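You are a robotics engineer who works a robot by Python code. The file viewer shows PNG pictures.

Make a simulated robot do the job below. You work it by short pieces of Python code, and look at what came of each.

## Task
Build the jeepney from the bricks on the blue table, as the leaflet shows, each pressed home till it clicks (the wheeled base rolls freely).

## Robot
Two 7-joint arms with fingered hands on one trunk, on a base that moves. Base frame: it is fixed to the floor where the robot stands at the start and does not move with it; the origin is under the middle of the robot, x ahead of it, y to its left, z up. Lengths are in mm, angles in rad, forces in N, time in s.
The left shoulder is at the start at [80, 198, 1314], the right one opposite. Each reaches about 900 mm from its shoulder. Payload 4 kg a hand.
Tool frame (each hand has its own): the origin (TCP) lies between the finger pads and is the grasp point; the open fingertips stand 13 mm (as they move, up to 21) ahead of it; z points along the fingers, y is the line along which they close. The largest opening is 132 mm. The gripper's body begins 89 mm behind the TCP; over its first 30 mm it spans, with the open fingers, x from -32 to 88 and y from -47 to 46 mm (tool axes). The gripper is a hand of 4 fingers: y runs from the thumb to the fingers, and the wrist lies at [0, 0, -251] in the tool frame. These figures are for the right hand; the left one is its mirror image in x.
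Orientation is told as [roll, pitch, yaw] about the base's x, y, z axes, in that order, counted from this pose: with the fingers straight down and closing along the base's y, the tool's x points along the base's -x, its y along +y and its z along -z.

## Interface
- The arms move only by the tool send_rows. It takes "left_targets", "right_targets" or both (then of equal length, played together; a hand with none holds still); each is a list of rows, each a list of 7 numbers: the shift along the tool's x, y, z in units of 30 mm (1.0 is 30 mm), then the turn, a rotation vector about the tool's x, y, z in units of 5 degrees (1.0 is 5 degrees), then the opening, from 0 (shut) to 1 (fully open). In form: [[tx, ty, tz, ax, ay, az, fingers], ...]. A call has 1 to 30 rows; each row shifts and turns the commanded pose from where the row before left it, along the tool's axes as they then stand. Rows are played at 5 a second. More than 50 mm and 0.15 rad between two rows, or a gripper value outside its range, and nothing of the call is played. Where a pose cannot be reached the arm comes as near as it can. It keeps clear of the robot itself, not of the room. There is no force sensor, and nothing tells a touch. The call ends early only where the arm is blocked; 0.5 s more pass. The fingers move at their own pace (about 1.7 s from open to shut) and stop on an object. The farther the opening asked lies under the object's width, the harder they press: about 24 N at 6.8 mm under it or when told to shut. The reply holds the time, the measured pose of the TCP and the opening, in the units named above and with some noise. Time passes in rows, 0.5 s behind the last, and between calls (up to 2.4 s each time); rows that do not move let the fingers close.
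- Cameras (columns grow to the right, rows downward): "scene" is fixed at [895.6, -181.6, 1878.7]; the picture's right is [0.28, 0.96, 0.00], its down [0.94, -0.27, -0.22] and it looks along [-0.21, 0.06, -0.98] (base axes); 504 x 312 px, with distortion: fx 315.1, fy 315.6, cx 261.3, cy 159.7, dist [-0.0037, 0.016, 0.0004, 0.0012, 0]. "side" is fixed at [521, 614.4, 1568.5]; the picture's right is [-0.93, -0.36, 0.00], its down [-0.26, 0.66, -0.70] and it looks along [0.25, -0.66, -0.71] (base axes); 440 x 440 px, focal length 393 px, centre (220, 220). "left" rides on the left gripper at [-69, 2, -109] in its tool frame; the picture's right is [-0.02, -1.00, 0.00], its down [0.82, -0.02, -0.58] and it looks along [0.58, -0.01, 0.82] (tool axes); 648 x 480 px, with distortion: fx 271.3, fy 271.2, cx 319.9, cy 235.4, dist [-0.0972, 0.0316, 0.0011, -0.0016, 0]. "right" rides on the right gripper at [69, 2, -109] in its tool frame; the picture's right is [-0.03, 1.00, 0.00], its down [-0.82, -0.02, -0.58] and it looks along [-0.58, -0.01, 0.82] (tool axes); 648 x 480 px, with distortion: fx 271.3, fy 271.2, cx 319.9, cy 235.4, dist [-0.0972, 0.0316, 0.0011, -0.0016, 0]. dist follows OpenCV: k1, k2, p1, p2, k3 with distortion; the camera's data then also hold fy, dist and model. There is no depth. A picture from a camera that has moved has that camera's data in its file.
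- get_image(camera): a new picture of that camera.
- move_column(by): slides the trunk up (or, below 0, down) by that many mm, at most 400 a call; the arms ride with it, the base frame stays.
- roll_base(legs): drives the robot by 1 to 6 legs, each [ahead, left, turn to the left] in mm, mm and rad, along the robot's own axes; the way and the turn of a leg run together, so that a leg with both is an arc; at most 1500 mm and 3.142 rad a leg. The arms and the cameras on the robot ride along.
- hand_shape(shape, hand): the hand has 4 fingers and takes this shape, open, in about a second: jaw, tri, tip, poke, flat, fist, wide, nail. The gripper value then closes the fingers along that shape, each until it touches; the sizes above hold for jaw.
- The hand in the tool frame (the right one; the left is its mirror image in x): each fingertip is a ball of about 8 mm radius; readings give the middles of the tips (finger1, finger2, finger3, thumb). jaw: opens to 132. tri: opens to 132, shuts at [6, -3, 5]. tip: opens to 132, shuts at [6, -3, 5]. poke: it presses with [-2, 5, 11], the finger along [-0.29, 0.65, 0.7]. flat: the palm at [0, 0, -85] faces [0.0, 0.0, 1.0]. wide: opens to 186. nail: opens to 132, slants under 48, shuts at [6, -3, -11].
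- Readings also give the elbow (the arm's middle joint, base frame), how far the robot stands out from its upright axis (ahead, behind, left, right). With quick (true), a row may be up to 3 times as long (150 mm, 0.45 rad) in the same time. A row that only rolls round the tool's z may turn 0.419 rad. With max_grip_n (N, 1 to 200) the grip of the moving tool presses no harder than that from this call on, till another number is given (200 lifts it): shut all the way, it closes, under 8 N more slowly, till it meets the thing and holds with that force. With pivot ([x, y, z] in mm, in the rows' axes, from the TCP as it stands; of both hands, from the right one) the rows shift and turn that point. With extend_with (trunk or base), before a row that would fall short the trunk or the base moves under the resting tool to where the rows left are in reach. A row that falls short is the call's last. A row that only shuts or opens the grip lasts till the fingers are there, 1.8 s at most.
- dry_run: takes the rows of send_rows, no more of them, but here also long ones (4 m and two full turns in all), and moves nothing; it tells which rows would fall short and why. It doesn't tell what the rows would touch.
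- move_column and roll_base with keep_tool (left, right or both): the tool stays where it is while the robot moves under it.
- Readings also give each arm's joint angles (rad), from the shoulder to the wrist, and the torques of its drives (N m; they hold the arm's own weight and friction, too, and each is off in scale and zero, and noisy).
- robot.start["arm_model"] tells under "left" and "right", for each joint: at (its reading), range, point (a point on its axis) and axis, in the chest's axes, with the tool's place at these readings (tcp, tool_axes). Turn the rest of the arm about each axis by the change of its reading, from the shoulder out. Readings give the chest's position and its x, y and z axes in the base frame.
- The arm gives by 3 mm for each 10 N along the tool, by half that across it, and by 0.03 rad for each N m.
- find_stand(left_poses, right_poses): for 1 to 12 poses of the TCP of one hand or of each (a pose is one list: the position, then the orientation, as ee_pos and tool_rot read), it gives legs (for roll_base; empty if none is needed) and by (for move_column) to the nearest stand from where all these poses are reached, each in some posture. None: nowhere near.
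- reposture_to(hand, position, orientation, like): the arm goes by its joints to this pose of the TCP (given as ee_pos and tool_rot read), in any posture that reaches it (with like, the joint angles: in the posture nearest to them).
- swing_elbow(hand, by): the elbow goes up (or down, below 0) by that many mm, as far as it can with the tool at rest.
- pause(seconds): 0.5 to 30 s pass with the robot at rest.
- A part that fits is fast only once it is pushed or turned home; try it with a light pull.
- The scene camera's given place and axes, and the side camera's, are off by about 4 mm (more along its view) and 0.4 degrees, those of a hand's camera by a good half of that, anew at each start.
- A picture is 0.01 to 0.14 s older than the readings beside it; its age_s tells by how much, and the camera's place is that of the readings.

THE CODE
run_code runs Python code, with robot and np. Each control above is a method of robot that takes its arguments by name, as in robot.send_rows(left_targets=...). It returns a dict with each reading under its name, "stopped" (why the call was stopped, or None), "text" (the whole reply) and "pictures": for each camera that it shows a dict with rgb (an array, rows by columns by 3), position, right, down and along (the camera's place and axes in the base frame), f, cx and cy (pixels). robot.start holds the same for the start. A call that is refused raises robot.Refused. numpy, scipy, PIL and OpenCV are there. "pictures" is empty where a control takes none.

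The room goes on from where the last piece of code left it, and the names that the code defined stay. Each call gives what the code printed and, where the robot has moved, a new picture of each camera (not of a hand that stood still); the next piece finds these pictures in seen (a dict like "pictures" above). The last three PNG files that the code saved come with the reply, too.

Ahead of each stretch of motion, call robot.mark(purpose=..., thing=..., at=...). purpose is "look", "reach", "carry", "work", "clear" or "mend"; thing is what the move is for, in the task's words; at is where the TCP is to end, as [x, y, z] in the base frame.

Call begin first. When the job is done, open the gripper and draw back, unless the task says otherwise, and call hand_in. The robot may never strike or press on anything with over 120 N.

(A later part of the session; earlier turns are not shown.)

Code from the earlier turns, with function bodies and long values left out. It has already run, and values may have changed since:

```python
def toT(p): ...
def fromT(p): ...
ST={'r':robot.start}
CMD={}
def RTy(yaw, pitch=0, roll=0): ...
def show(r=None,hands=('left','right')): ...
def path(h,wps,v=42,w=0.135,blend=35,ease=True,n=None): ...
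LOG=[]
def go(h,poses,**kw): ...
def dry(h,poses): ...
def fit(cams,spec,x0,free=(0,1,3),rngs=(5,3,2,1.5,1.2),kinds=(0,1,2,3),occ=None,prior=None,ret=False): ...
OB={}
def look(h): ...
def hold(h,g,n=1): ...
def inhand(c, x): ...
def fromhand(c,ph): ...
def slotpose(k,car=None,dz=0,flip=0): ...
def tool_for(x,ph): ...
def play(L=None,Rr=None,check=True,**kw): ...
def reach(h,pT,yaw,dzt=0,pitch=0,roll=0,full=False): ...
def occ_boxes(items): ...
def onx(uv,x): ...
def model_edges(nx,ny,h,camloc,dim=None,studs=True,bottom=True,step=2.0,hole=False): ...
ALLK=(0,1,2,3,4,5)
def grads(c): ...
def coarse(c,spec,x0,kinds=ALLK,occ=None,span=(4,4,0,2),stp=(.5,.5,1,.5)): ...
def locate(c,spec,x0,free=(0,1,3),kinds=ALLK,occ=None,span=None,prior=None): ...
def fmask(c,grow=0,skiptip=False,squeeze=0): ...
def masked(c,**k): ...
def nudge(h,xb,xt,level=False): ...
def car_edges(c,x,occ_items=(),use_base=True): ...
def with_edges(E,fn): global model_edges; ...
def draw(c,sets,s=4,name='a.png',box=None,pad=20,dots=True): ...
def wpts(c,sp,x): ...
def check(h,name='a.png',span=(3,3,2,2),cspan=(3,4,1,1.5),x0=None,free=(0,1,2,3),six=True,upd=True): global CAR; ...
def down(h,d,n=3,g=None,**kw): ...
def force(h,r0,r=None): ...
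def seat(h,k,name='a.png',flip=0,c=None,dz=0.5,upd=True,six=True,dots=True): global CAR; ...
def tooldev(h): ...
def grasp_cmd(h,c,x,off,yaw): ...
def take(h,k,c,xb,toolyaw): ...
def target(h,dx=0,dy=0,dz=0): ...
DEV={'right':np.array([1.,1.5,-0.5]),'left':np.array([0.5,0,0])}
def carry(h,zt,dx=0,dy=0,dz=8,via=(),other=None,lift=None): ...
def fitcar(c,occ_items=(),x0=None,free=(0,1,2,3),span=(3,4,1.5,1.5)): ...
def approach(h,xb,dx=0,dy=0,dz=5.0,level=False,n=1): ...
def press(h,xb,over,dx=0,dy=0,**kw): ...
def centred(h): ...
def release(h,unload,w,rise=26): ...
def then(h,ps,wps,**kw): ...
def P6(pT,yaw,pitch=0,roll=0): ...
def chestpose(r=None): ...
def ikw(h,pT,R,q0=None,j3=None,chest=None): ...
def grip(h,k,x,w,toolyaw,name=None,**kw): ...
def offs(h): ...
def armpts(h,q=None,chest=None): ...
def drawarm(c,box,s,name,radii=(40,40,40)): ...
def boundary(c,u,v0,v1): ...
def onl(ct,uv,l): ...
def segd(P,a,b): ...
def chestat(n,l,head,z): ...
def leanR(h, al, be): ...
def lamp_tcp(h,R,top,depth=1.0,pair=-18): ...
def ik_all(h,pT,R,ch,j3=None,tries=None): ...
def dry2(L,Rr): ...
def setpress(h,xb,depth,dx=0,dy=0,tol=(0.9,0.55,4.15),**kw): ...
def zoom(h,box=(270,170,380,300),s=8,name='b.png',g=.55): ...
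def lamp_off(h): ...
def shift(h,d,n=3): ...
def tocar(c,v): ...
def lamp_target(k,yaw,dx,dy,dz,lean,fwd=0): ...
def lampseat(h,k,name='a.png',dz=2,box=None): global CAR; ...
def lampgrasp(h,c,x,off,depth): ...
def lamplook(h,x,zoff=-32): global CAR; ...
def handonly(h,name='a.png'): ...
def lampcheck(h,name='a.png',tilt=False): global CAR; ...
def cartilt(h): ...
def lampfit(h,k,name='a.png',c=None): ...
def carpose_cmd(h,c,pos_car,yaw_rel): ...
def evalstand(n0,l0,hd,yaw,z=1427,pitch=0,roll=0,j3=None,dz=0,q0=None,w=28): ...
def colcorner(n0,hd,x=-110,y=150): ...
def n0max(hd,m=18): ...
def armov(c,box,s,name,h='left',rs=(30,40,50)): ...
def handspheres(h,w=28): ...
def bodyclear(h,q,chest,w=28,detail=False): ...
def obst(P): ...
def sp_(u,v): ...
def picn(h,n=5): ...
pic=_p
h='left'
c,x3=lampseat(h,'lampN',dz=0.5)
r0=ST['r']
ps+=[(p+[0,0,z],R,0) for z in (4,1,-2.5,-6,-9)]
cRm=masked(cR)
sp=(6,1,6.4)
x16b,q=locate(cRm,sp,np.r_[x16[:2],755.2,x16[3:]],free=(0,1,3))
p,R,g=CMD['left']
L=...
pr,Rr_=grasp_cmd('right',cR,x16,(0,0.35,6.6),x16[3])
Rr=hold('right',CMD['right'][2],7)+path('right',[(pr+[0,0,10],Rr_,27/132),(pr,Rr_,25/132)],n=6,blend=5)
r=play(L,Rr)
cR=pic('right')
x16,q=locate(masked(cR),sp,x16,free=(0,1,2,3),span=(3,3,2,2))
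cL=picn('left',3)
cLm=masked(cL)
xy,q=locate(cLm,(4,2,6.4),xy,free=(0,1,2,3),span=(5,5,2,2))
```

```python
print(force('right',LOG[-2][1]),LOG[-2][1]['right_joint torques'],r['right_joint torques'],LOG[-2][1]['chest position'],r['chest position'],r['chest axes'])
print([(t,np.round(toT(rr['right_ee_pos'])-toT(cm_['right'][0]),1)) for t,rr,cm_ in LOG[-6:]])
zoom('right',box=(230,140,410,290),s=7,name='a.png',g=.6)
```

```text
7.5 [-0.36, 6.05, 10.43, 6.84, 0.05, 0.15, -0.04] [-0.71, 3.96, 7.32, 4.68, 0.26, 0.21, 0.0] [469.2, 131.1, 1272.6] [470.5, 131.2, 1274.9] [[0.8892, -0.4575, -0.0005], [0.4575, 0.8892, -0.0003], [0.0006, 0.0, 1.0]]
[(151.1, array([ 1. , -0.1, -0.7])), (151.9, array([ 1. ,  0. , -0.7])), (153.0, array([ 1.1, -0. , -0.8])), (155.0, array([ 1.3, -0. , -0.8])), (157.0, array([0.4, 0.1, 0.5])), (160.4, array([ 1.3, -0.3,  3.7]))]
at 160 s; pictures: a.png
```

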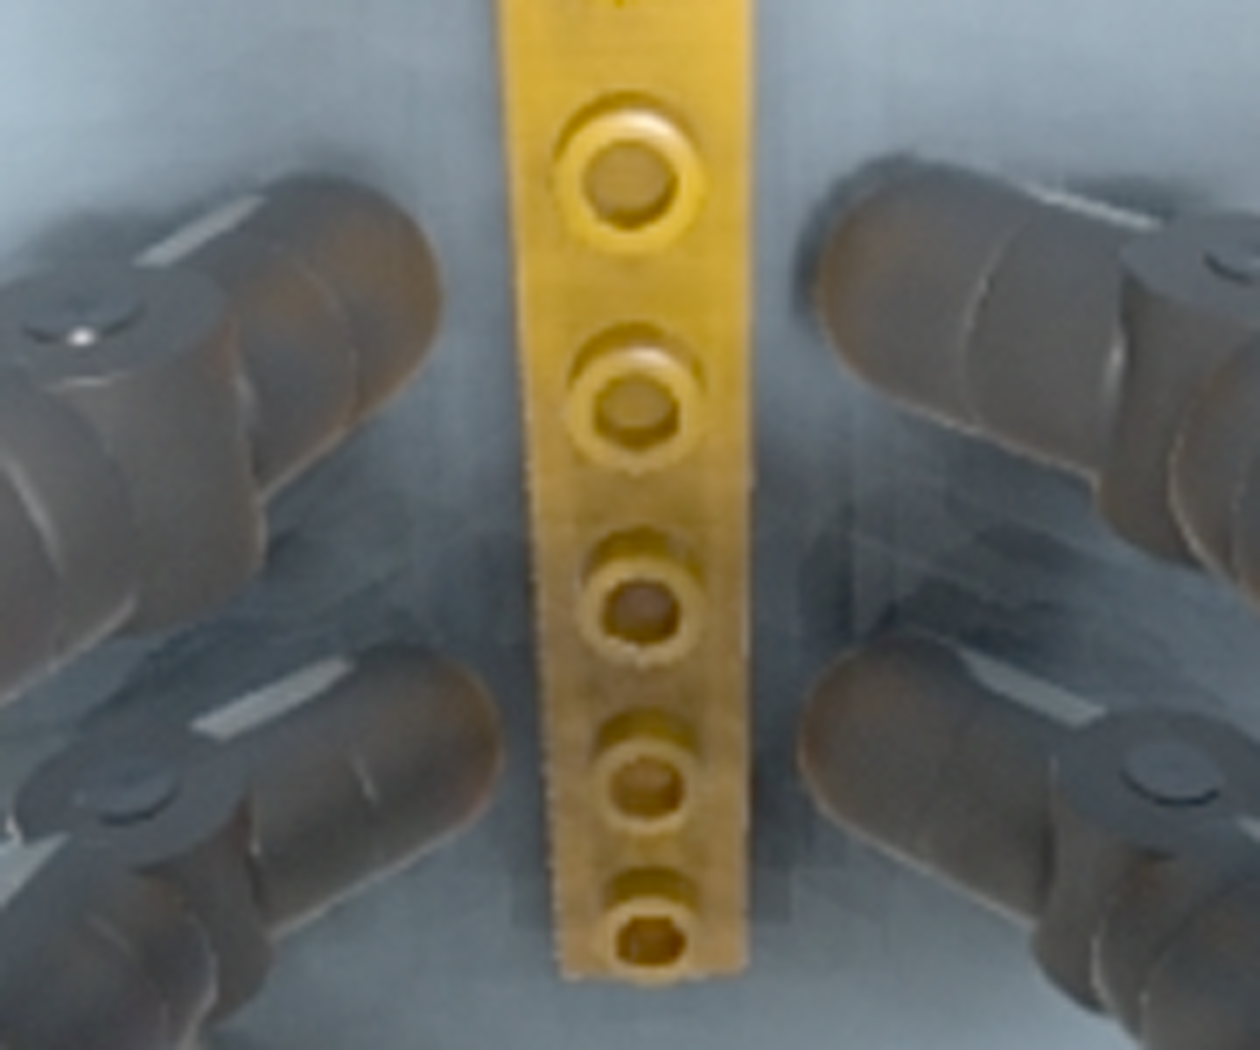

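```python
pl,Rl=grasp_cmd('left',cL,xy,(0,-0.2,8.2),xy[3]+180)
L=path('left',[(pl+[0,0,9],Rl,43/132),(pl,Rl,41/132)],n=6,blend=5)
p,R,g=CMD['right']; Rr=[(p+[0,0,1.5],R,g),(p+[0,0,2.0],R,19/132),(p+[0,0,2.0],R,14/132)]+[(p+[0,0,2.0],R,8.5/132)]*3
rb=ST['r']; r=play(L,Rr); show(); print(force('right',LOG[-3][1]),force('left',rb),r['right_fingertips'])
cR=pic('right'); x16,q=locate(masked(cR,skiptip=True),sp,x16,free=(0,1,2,3),span=(3,3,2,2)); x6,q6=fit([masked(cR,skiptip=True)],sp,x16,free=range(6),kinds=ALLK,rngs=(1.25,1,1),prior={4:.1,5:.1}); print('right',x16,q,x6,inhand(cR,x16)[0])
cL=pic('left'); xy,q=locate(masked(cL),(4,2,6.4),xy,free=(0,1,2,3),span=(3,3,2,2)); print('left',xy,q,inhand(cL,xy)[0])
zoom('right',box=(230,140,410,290),s=7,name='a.png',g=.6)
```

```text
t 162.5 stopped None
left T [215.3 -83.8 763.5] rpyT [   0.11    0.17 -150.57] w 41.7 dev [-1.5 -0.6 -2.1] [-0.02 -0.13  0.08] q [0.154, -0.541, 1.075, 1.194, 2.402, 2.14, 1.18]
right T [ 159.5 -675.7  766.3] rpyT [-0.29  0.4  40.05] w 16.3 dev [1.2 2.3 3.4] [-0.18 -0.13  0.34] q [0.49, -0.433, 0.656, 1.632, 2.257, 2.353, -0.485]
6.1 2.7 [[18.3, 8.6, 2.2], [-17.6, 8.4, 2.1], [-18.3, -10.6, 1.9], [18.5, -9.4, 2.2]]
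right [ 159.15 -679.2   756.19   40.92    0.      0.  ] (247, 315, 0.25) [ 159.19 -679.17  756.08   40.91   -0.27   -0.17] [ 1.17 -1.07 10.5 ]
left [215.28 -83.72 753.68  29.44   0.     0.  ] (358, 376, 0.23) [-0.26 -1.15  9.55]
at 163 s; pictures: scene, right, left, side, a.png
```

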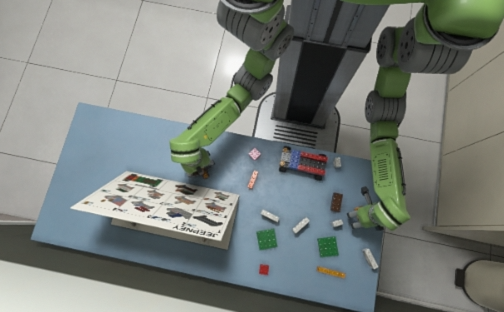

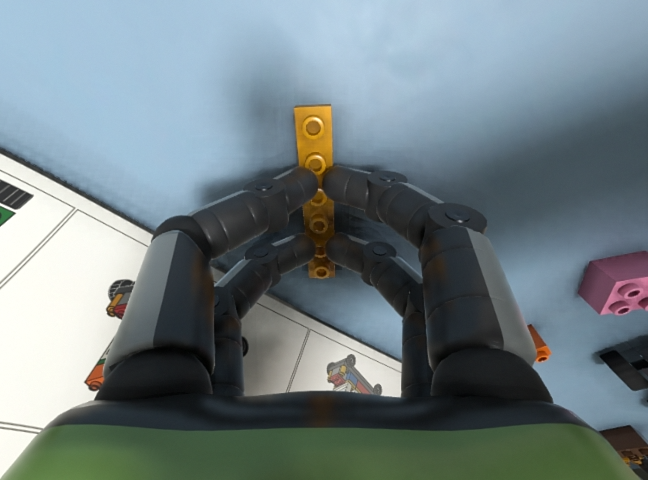

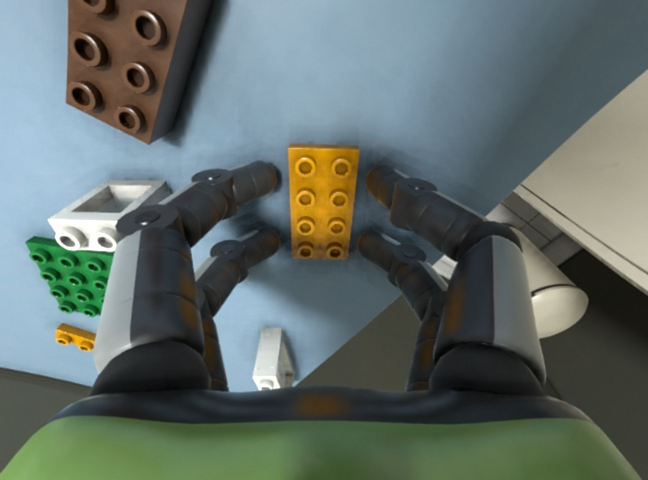

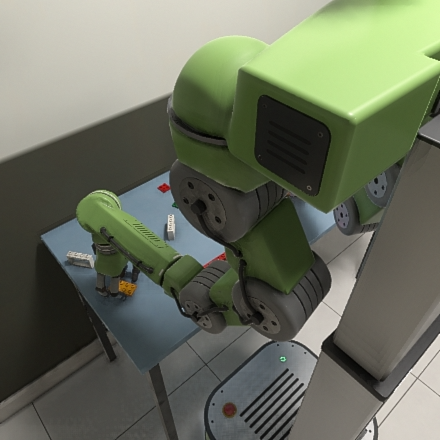

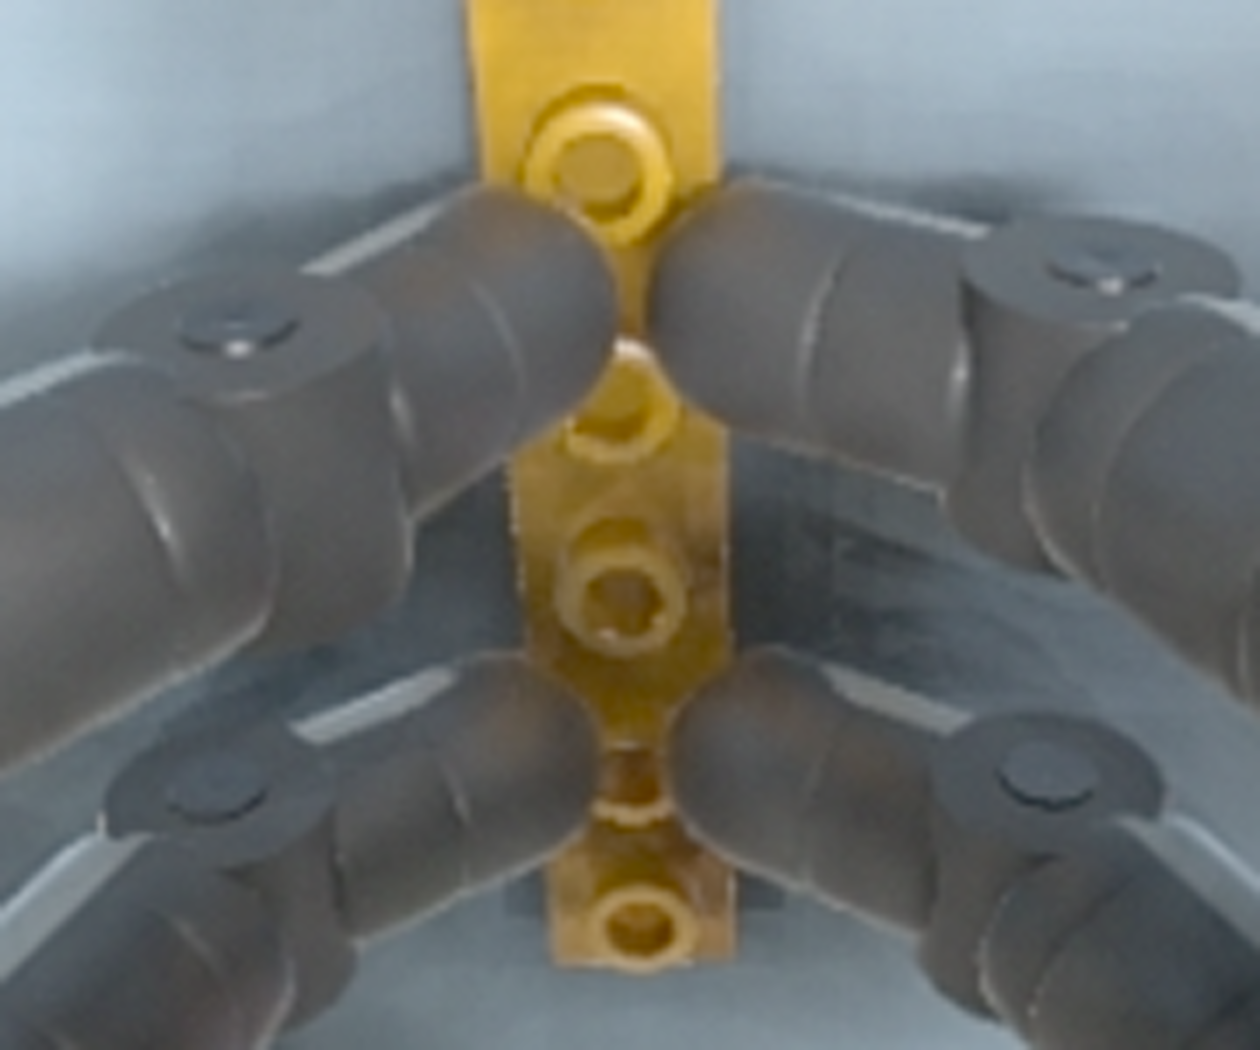

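```python
p,R,g=CMD['right']; robot.mark(purpose='carry',thing='yellow 1x6 plate',at=(p+[0,0,11]).tolist())
r=go('right',[(p+[0,0,z],R,g) for z in (2.5,5,8,11)]); show(hands=('right',)); print(r['right_fingertips'])
cR=picn('right',3); cm=masked(cR,skiptip=True); x1,q=locate(cm,sp,x16+[0,0,4,0,0,0],free=(0,1,2,3),span=(3,3,5,2)); x6,q6=fit([cm],sp,x1,free=range(6),kinds=ALLK,rngs=(1.25,1,1),prior={4:.1,5:.1}); print('right',x1,q,x6,inhand(cR,x1)[0])
zoom('right',box=(230,140,410,290),s=7,name='a.png',g=.6)
```

```text
t 164.4 stopped None
right T [ 157.5 -677.3  773.4] rpyT [-0.11  0.46 39.76] w 16.2 dev [-0.8  0.7 -0.5] [-0.08  0.02  0.05] q [0.494, -0.445, 0.689, 1.634, 2.225, 2.398, -0.515]
[[18.3, 8.6, 2.2], [-17.6, 8.4, 2.1], [-17.1, -10.4, 2.9], [18.5, -9.4, 2.2]]
right [ 157.62 -678.66  761.95   40.47    0.      0.  ] (249, 315, 0.27) [ 157.66 -678.69  761.91   40.41   -1.33   -0.08] [ 1.11 -1.22 10.76]
at 164 s; pictures: scene, right, side, a.png
```

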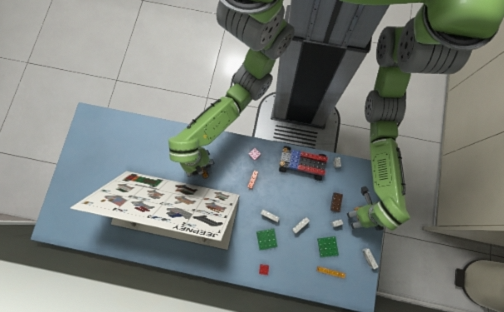

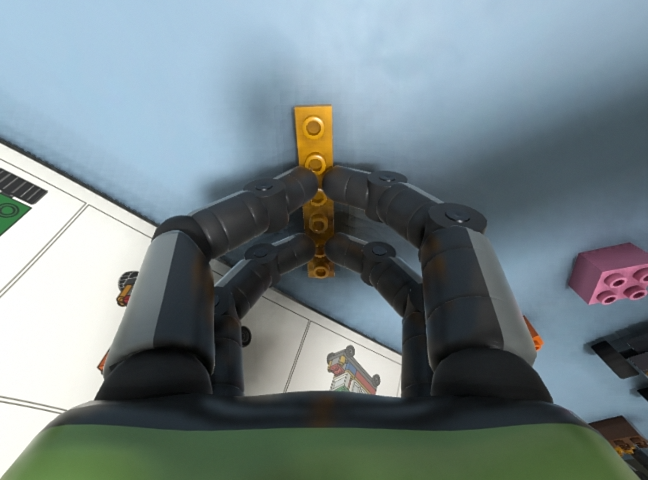

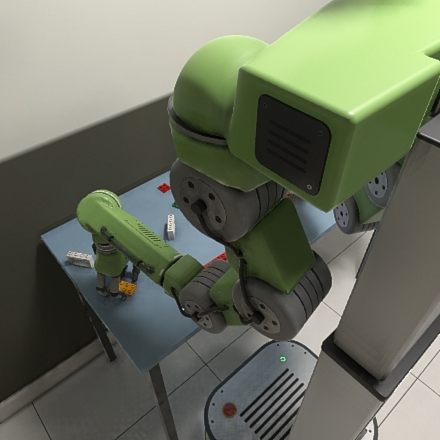

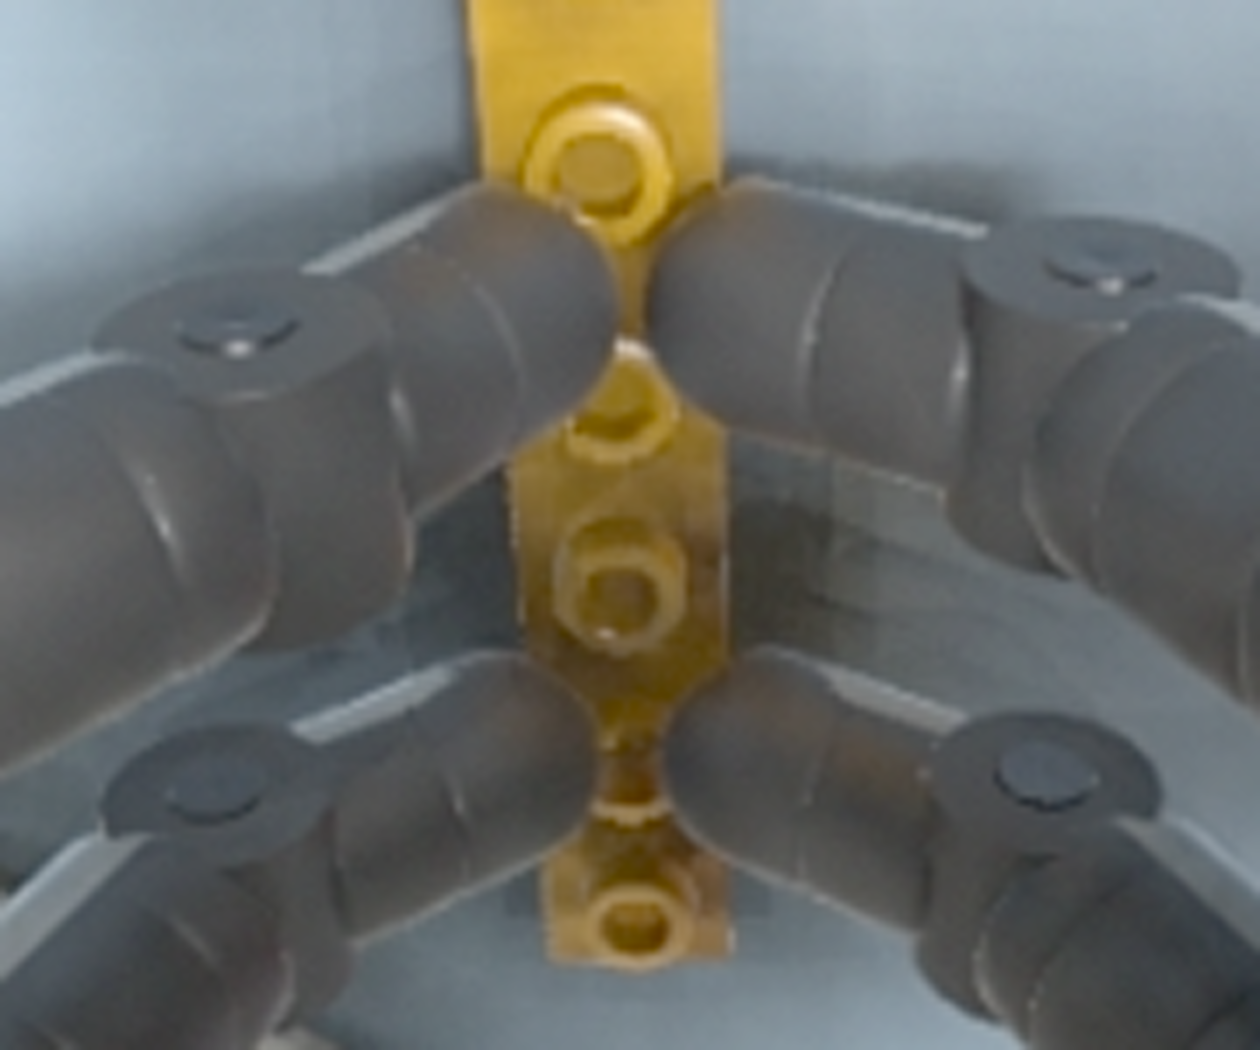

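```python
take('right','y16F',cR,x6,90); DEV['right']=tooldev('right')
h='left'; p,R,g=CMD[h]; p=p+R@[0,-0.8,0]-[0,0,1.2]; rb=ST['r']
robot.mark(purpose='reach',thing='yellow 2x4 plate',at=p.tolist())
r=go(h,[(p,R,36/132),(p,R,30/132),(p+[0,0,.8],R,24.5/132),(p+[0,0,.8],R,24.5/132)]); show(hands=('left',)); print(force(h,rb),r['left_fingertips'])
sp=(4,2,6.4); cL=pic(h); cm=masked(cL,skiptip=True); xy,q=locate(cm,sp,xy,free=(0,1,2,3),span=(3,3,2,2)); x6,q6=fit([cm],sp,xy,free=range(6),kinds=ALLK,rngs=(1.25,1,1),prior={4:.1,5:.1}); print(xy,q,x6,inhand(cL,xy)[0])
zoom(h,box=(230,130,410,280),s=7,name='a.png',g=.6)
```

```text
flip (np.float64(0.629393652203305), 180)
t 165.7 stopped None
left T [217.4 -84.3 766.1] rpyT [  -0.06    0.29 -150.57] w 28.2 dev [ 1.  -1.8  0.9] [ 0.19 -0.15  0.08] q [0.154, -0.541, 1.079, 1.196, 2.396, 2.143, 1.176]
7.2 [[-18.1, 16.1, 2.8], [17.8, 16.7, 2.8], [18.0, -18.3, 3.0], [-17.9, -15.7, 2.5]]
[215.25 -84.24 753.53  27.93   0.     0.  ] (302, 376, 0.24) [215.57 -84.06 752.9   27.87  -0.23  -0.89] [-0.76 -1.25 11.24]
at 166 s; pictures: scene, left, side, a.png
```

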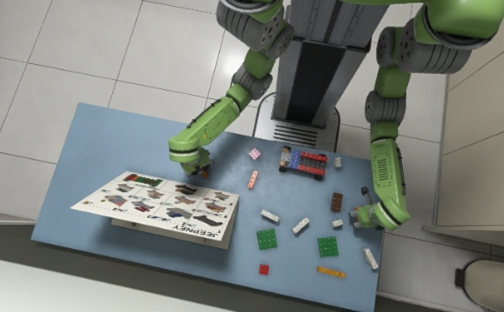

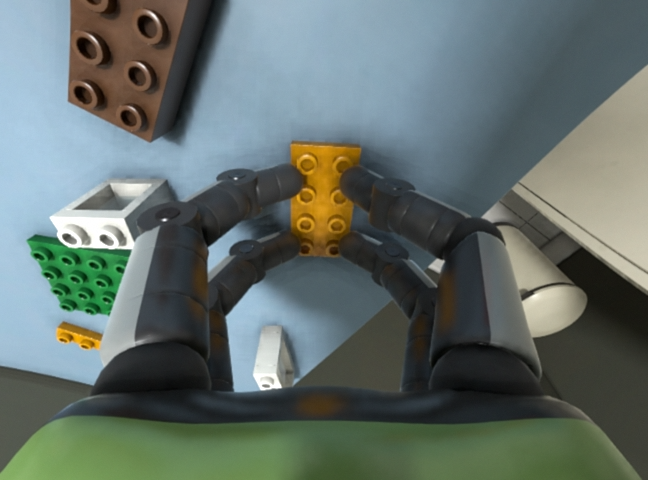

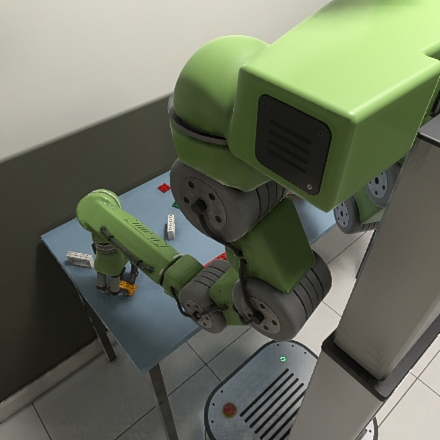

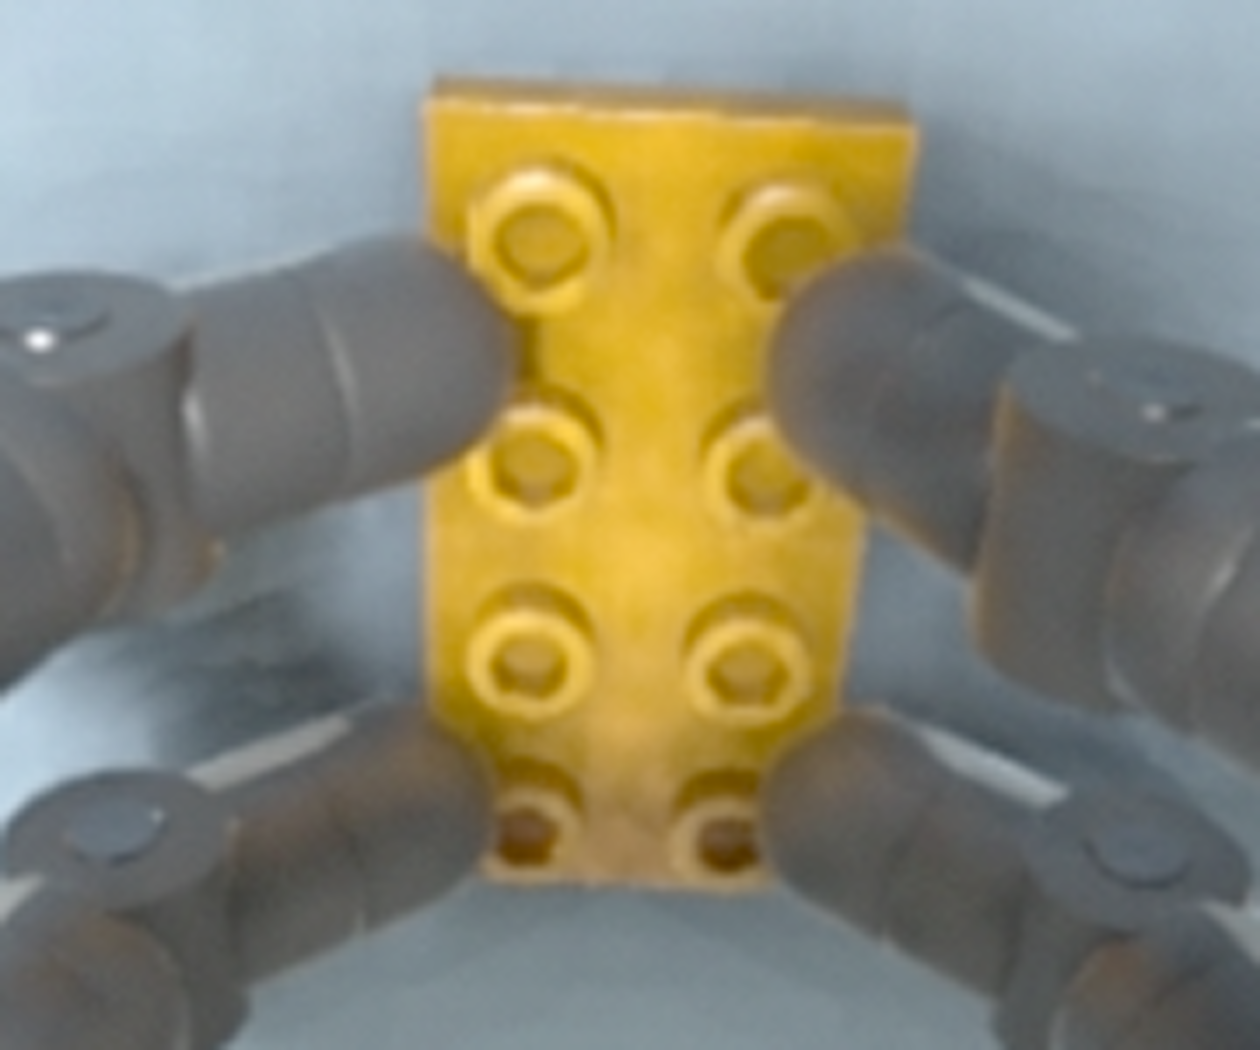

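```python
p,R,g=CMD[h]; robot.mark(purpose='carry',thing='yellow 2x4 plate',at=(p+[0,0,10]).tolist())
r=go(h,[(p+[0,0,z],R,g) for z in (2.5,5,7.5,10)]); show(hands=('left',)); print(r['left_fingertips'])
cL=picn(h,3); cm=masked(cL,skiptip=True); x1,q=locate(cm,sp,xy+[0,0,4,0,0,0],free=(0,1,2,3),span=(3,3,5,2)); x6,q6=fit([cm],sp,x1,free=range(6),kinds=ALLK,rngs=(1.25,1,1),prior={4:.1,5:.1}); print(x1,q,x6,inhand(cL,x1)[0])
zoom(h,box=(230,130,410,280),s=7,name='a.png',g=.6)
```

```text
t 167.0 stopped None
left T [216.6 -84.3 773.4] rpyT [   0.06    0.17 -150.57] w 26.6 dev [ 0.2 -1.7 -1.8] [ 0.03 -0.11  0.08] q [0.154, -0.557, 1.101, 1.204, 2.381, 2.173, 1.157]
[[-18.1, 15.3, 3.0], [18.1, 15.4, 3.0], [17.9, -19.2, 4.0], [-18.2, -15.4, 2.8]]
[212.65 -83.94 761.25  28.25   0.     0.  ] (296, 376, 0.25) [212.9  -83.84 760.79  28.16  -1.08  -0.84] [-0.53 -1.99 12.17]
at 167 s; pictures: scene, left, side, a.png
```

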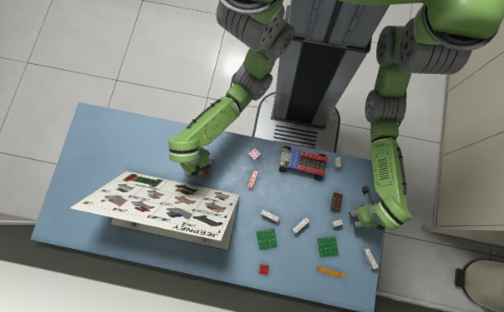

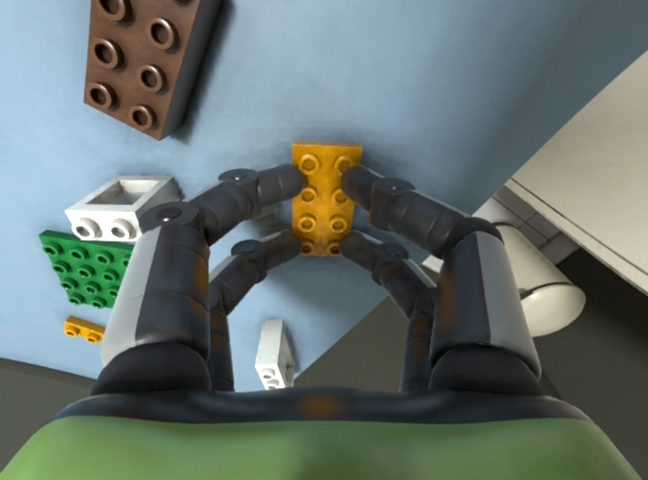

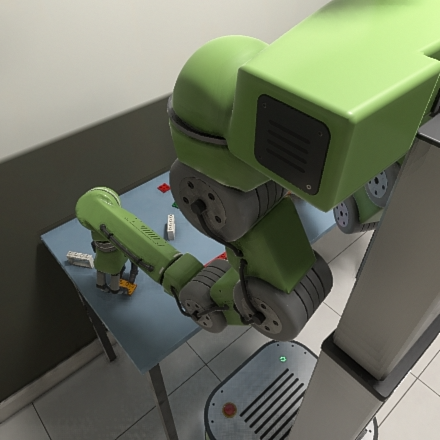

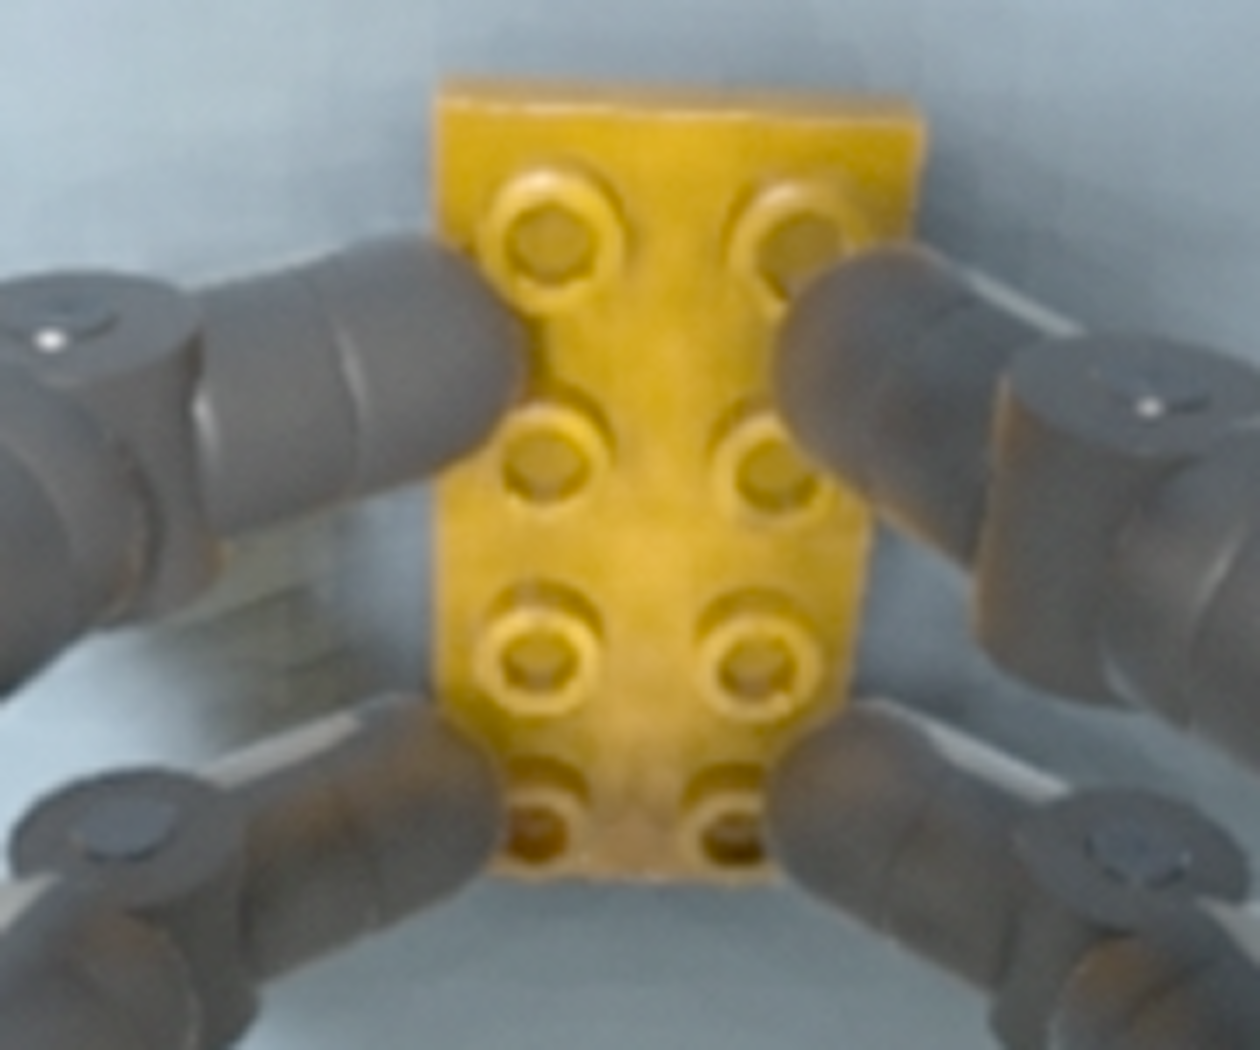

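```python
for t,rr,cm_ in LOG:
    for hh in ('left','right'):
        if t<80 and 0<cm_[hh][2]*132<26 and rr[hh+'_gripper_width']>cm_[hh][2]*132+1: print(t,hh,rr[hh+'_gripper_width'],round(cm_[hh][2]*132,1),np.round(rr[hh+'_fingertips'],0)[:,1:].tolist())
r=robot.pause(seconds=1.5); ST['r']=r; print(r['left_gripper_width'],r['left_fingertips'],r['right_gripper_width'])
cL=picn(h,3); cm=masked(cL,skiptip=True); x1,q=locate(cm,sp,x1,free=(0,1,2,3),span=(3,3,3,2)); x6,q6=fit([cm],sp,x1,free=range(6),kinds=ALLK,rngs=(1.25,1,1),prior={4:.1,5:.1}); print(x1,q,x6,inhand(cL,x1)[0])
zoom(h,box=(230,130,410,280),s=7,name='a.png',g=.6)
```

```text
44.8 right 23.8 22.0 [[19.0, 5.0], [21.0, 6.0], [-20.0, 6.0], [-19.0, 5.0]]
45.8 right 23.7 22.0 [[19.0, 5.0], [21.0, 6.0], [-20.0, 4.0], [-19.0, 5.0]]
27.0 [[-18.1, 15.3, 3.0], [18.1, 15.4, 3.0], [17.9, -19.2, 4.0], [-18.1, -16.8, 3.4]] 16.2
[212.36 -84.3  761.61  28.34   0.     0.  ] (295, 376, 0.27) [212.8  -84.07 760.73  28.22  -1.53  -1.18] [-0.95 -1.87 11.6 ]
at 168 s; pictures: scene, side, a.png
```

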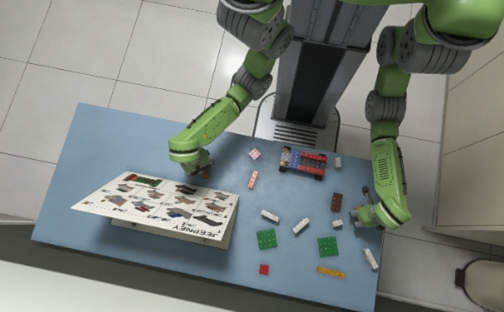

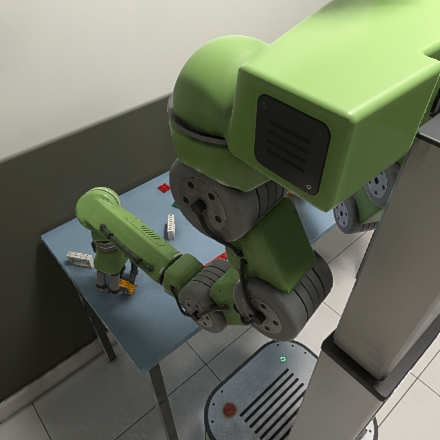

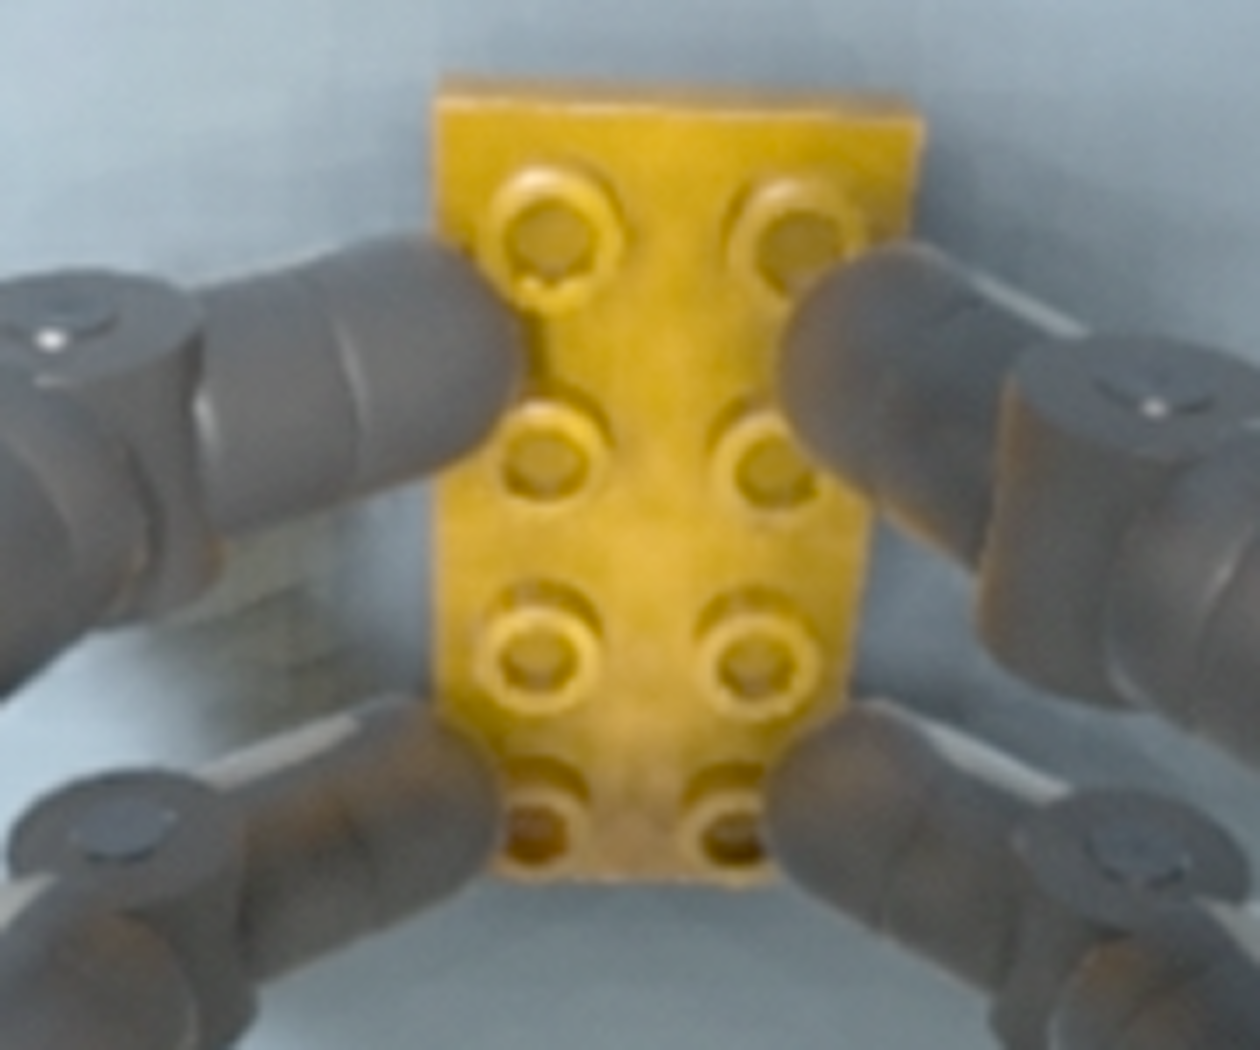

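```python
xh=x6.copy(); xh[4:]=[-0.8,0]; xh[:3]=(x1[:3]+x6[:3])/2
take(h,'y24',cL,xh,180); DEV[h]=np.array([0,-0.5,-1.0])
ps=carry(h,846,dx=0,dy=0,dz=9,via=[[150,-240,846]],lift=832); print(len(ps),dry(h,ps))
r=go(h,ps); show(hands=('left',)); xb=check(h,cspan=(4,6,1,1.5))
```

```text
flip (np.float64(1.2215665002130436), 0)
11 every row is in reach
left fingertips at the last pose, as now bent (base frame): [[675.0, -14.0, 824.0], [707.0, -31.0, 824.0], [723.0, 0.0, 823.0], [690.0, 15.0, 824.0]]
t 171.2 stopped None
left T [  72.2 -356.5  825.6] rpyT [  -0.8    -0.06 -178.77] w 26.9 dev [-1.3 -2.  -2.8] [0.03 0.08 0.  ] q [-0.876, -0.726, 1.147, 1.494, 2.157, 2.485, 1.478]
brick [  71.45 -355.99  814.59    0.3    -0.03   -0.14] (311, 376, 0.21) in hand [-0.84 -1.42 11.85]
car [  74.28 -320.88  779.83  -91.13] (554, 1406, 0.29)
OFF car-x 3.11 car-y -2.14 up 9.20 yaw 1.43
at 171 s; pictures: scene, left, side, a.png
```

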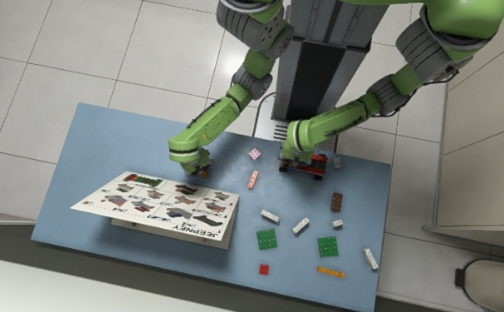

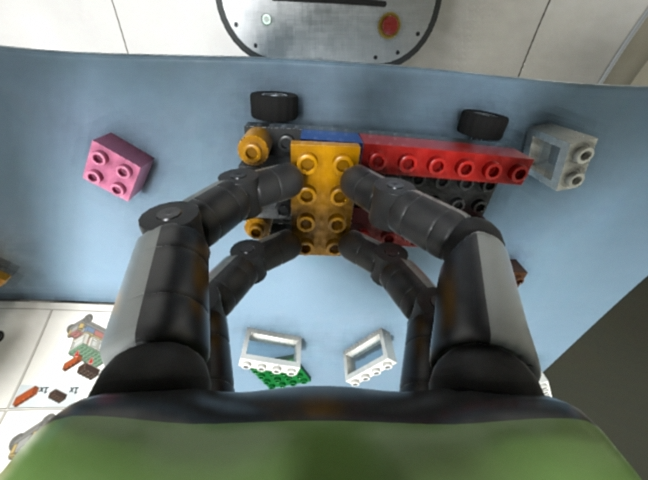

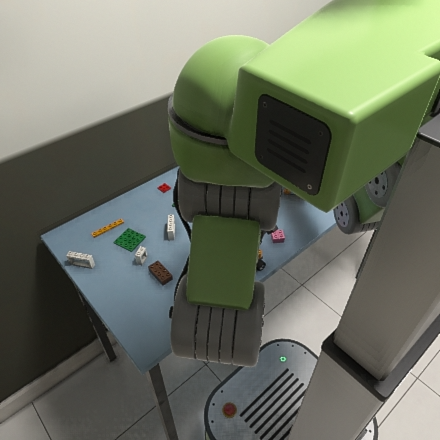

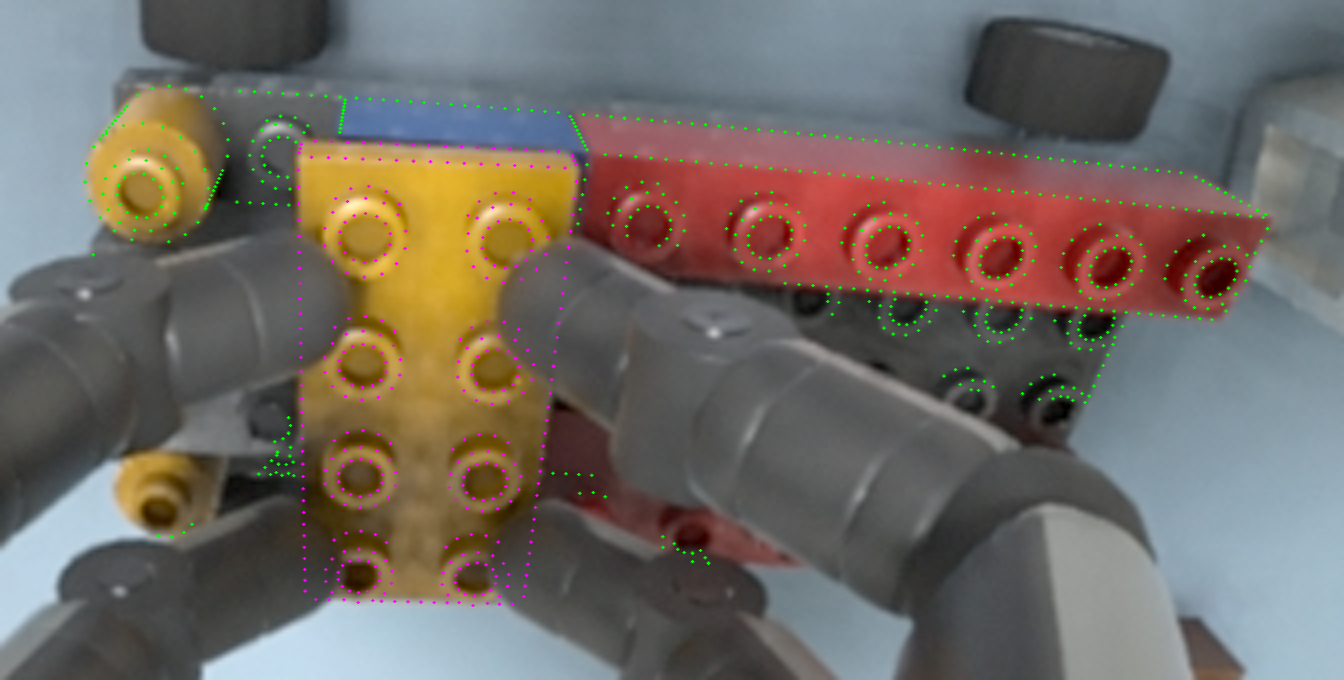

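```python
r=approach(h,xb,dz=6.0,n=2); xb=check(h)
```

```text
brick [  73.56 -352.01  809.64   -1.38   -1.04   -0.1 ] (297, 376, 0.23) in hand [-0.97 -1.71 11.93]
car [  74.14 -321.    778.48  -91.28] (600, 1422, 0.28)
OFF car-x -1.07 car-y 0.07 up 5.64 yaw -0.09
at 172 s; pictures: scene, left, side, a.png
```

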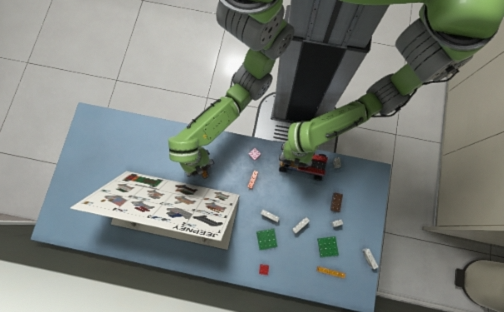

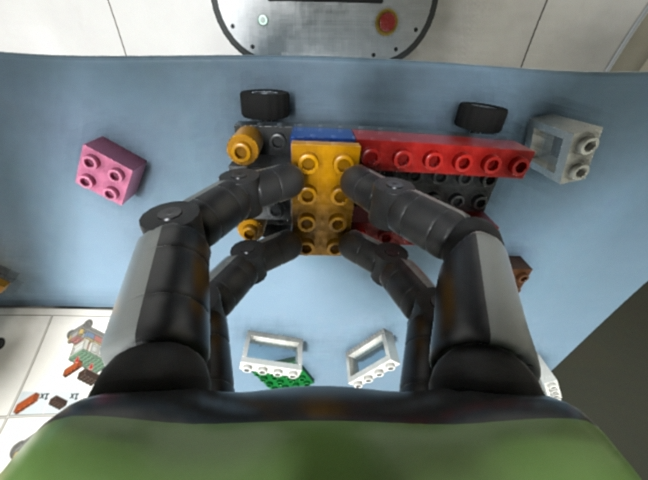

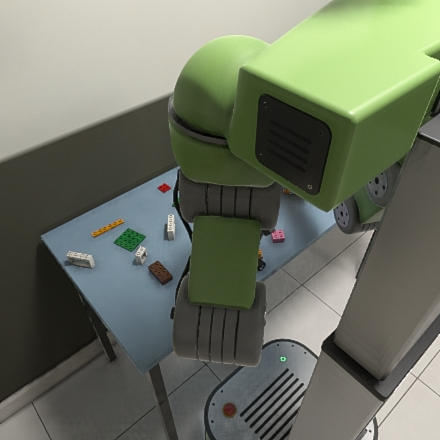

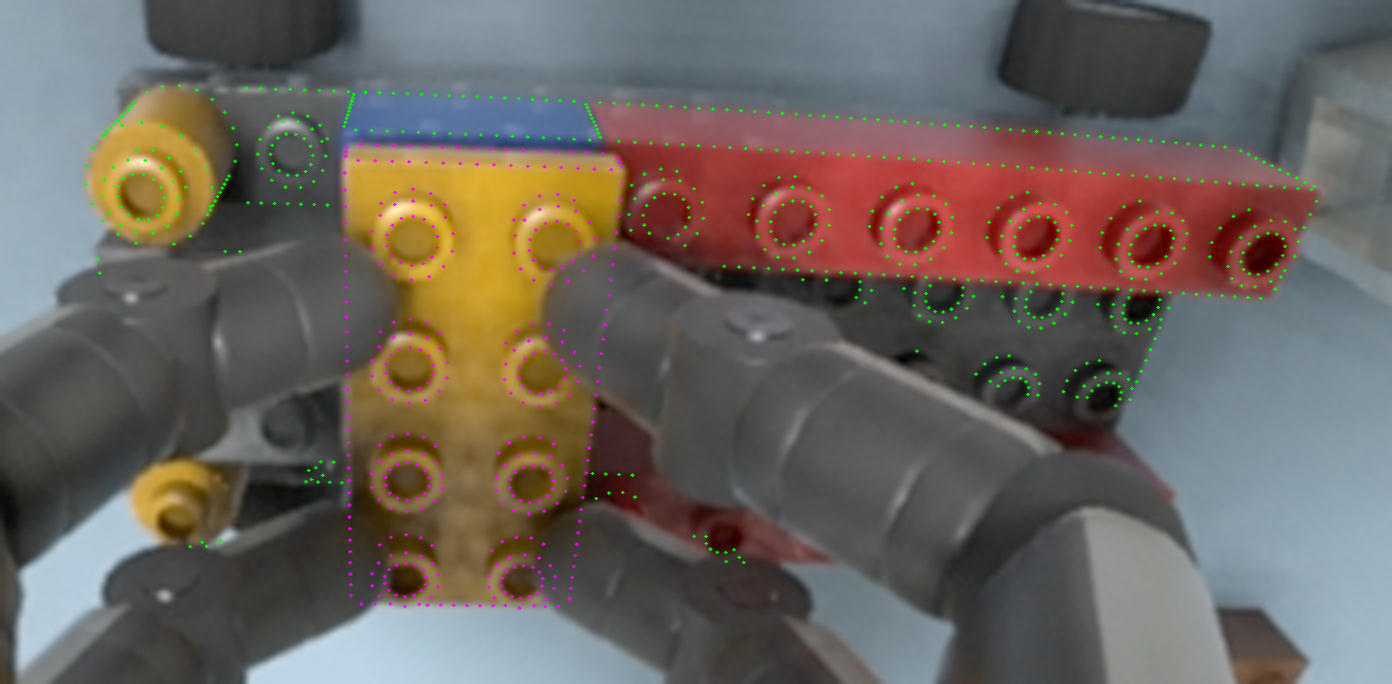

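```python
xb=setpress(h,xb,15); show(hands=('left',))
```

```text
F 6.5
brick [  71.86 -353.22  809.7    -1.12   -0.56   -0.24] (308, 376, 0.24) in hand [-0.87 -1.49 11.8 ]
car [  72.78 -321.22  780.09  -91.13] (580, 1430, 0.26)
OFF car-x -0.02 car-y -0.27 up 4.04 yaw 0.01
F 34.1 [[-17.5, 16.3, 1.2], [18.3, 17.6, 2.3], [18.3, -18.6, 3.1], [-19.0, -15.5, 1.2]]
brick [  73.08 -358.61  805.77   -0.85   -0.24   -0.  ] (306, 376, 0.22) in hand [-0.94 -0.58 11.12]
car [  73.85 -326.5   779.61  -91.09] (547, 1412, 0.3)
OFF car-x 0.06 car-y -0.19 up 0.64 yaw 0.23
up if centred 0.30
t 174.5 stopped None
left T [  73.9 -358.7  817.5] rpyT [ -0.34   0.   179.68] w 29.5 dev [-1.6 -6.2 11.9] [-0.43  0.02 -0.21] q [-0.864, -0.695, 1.1, 1.491, 2.196, 2.443, 1.471]
at 174 s; pictures: scene, left, side, a.png
```

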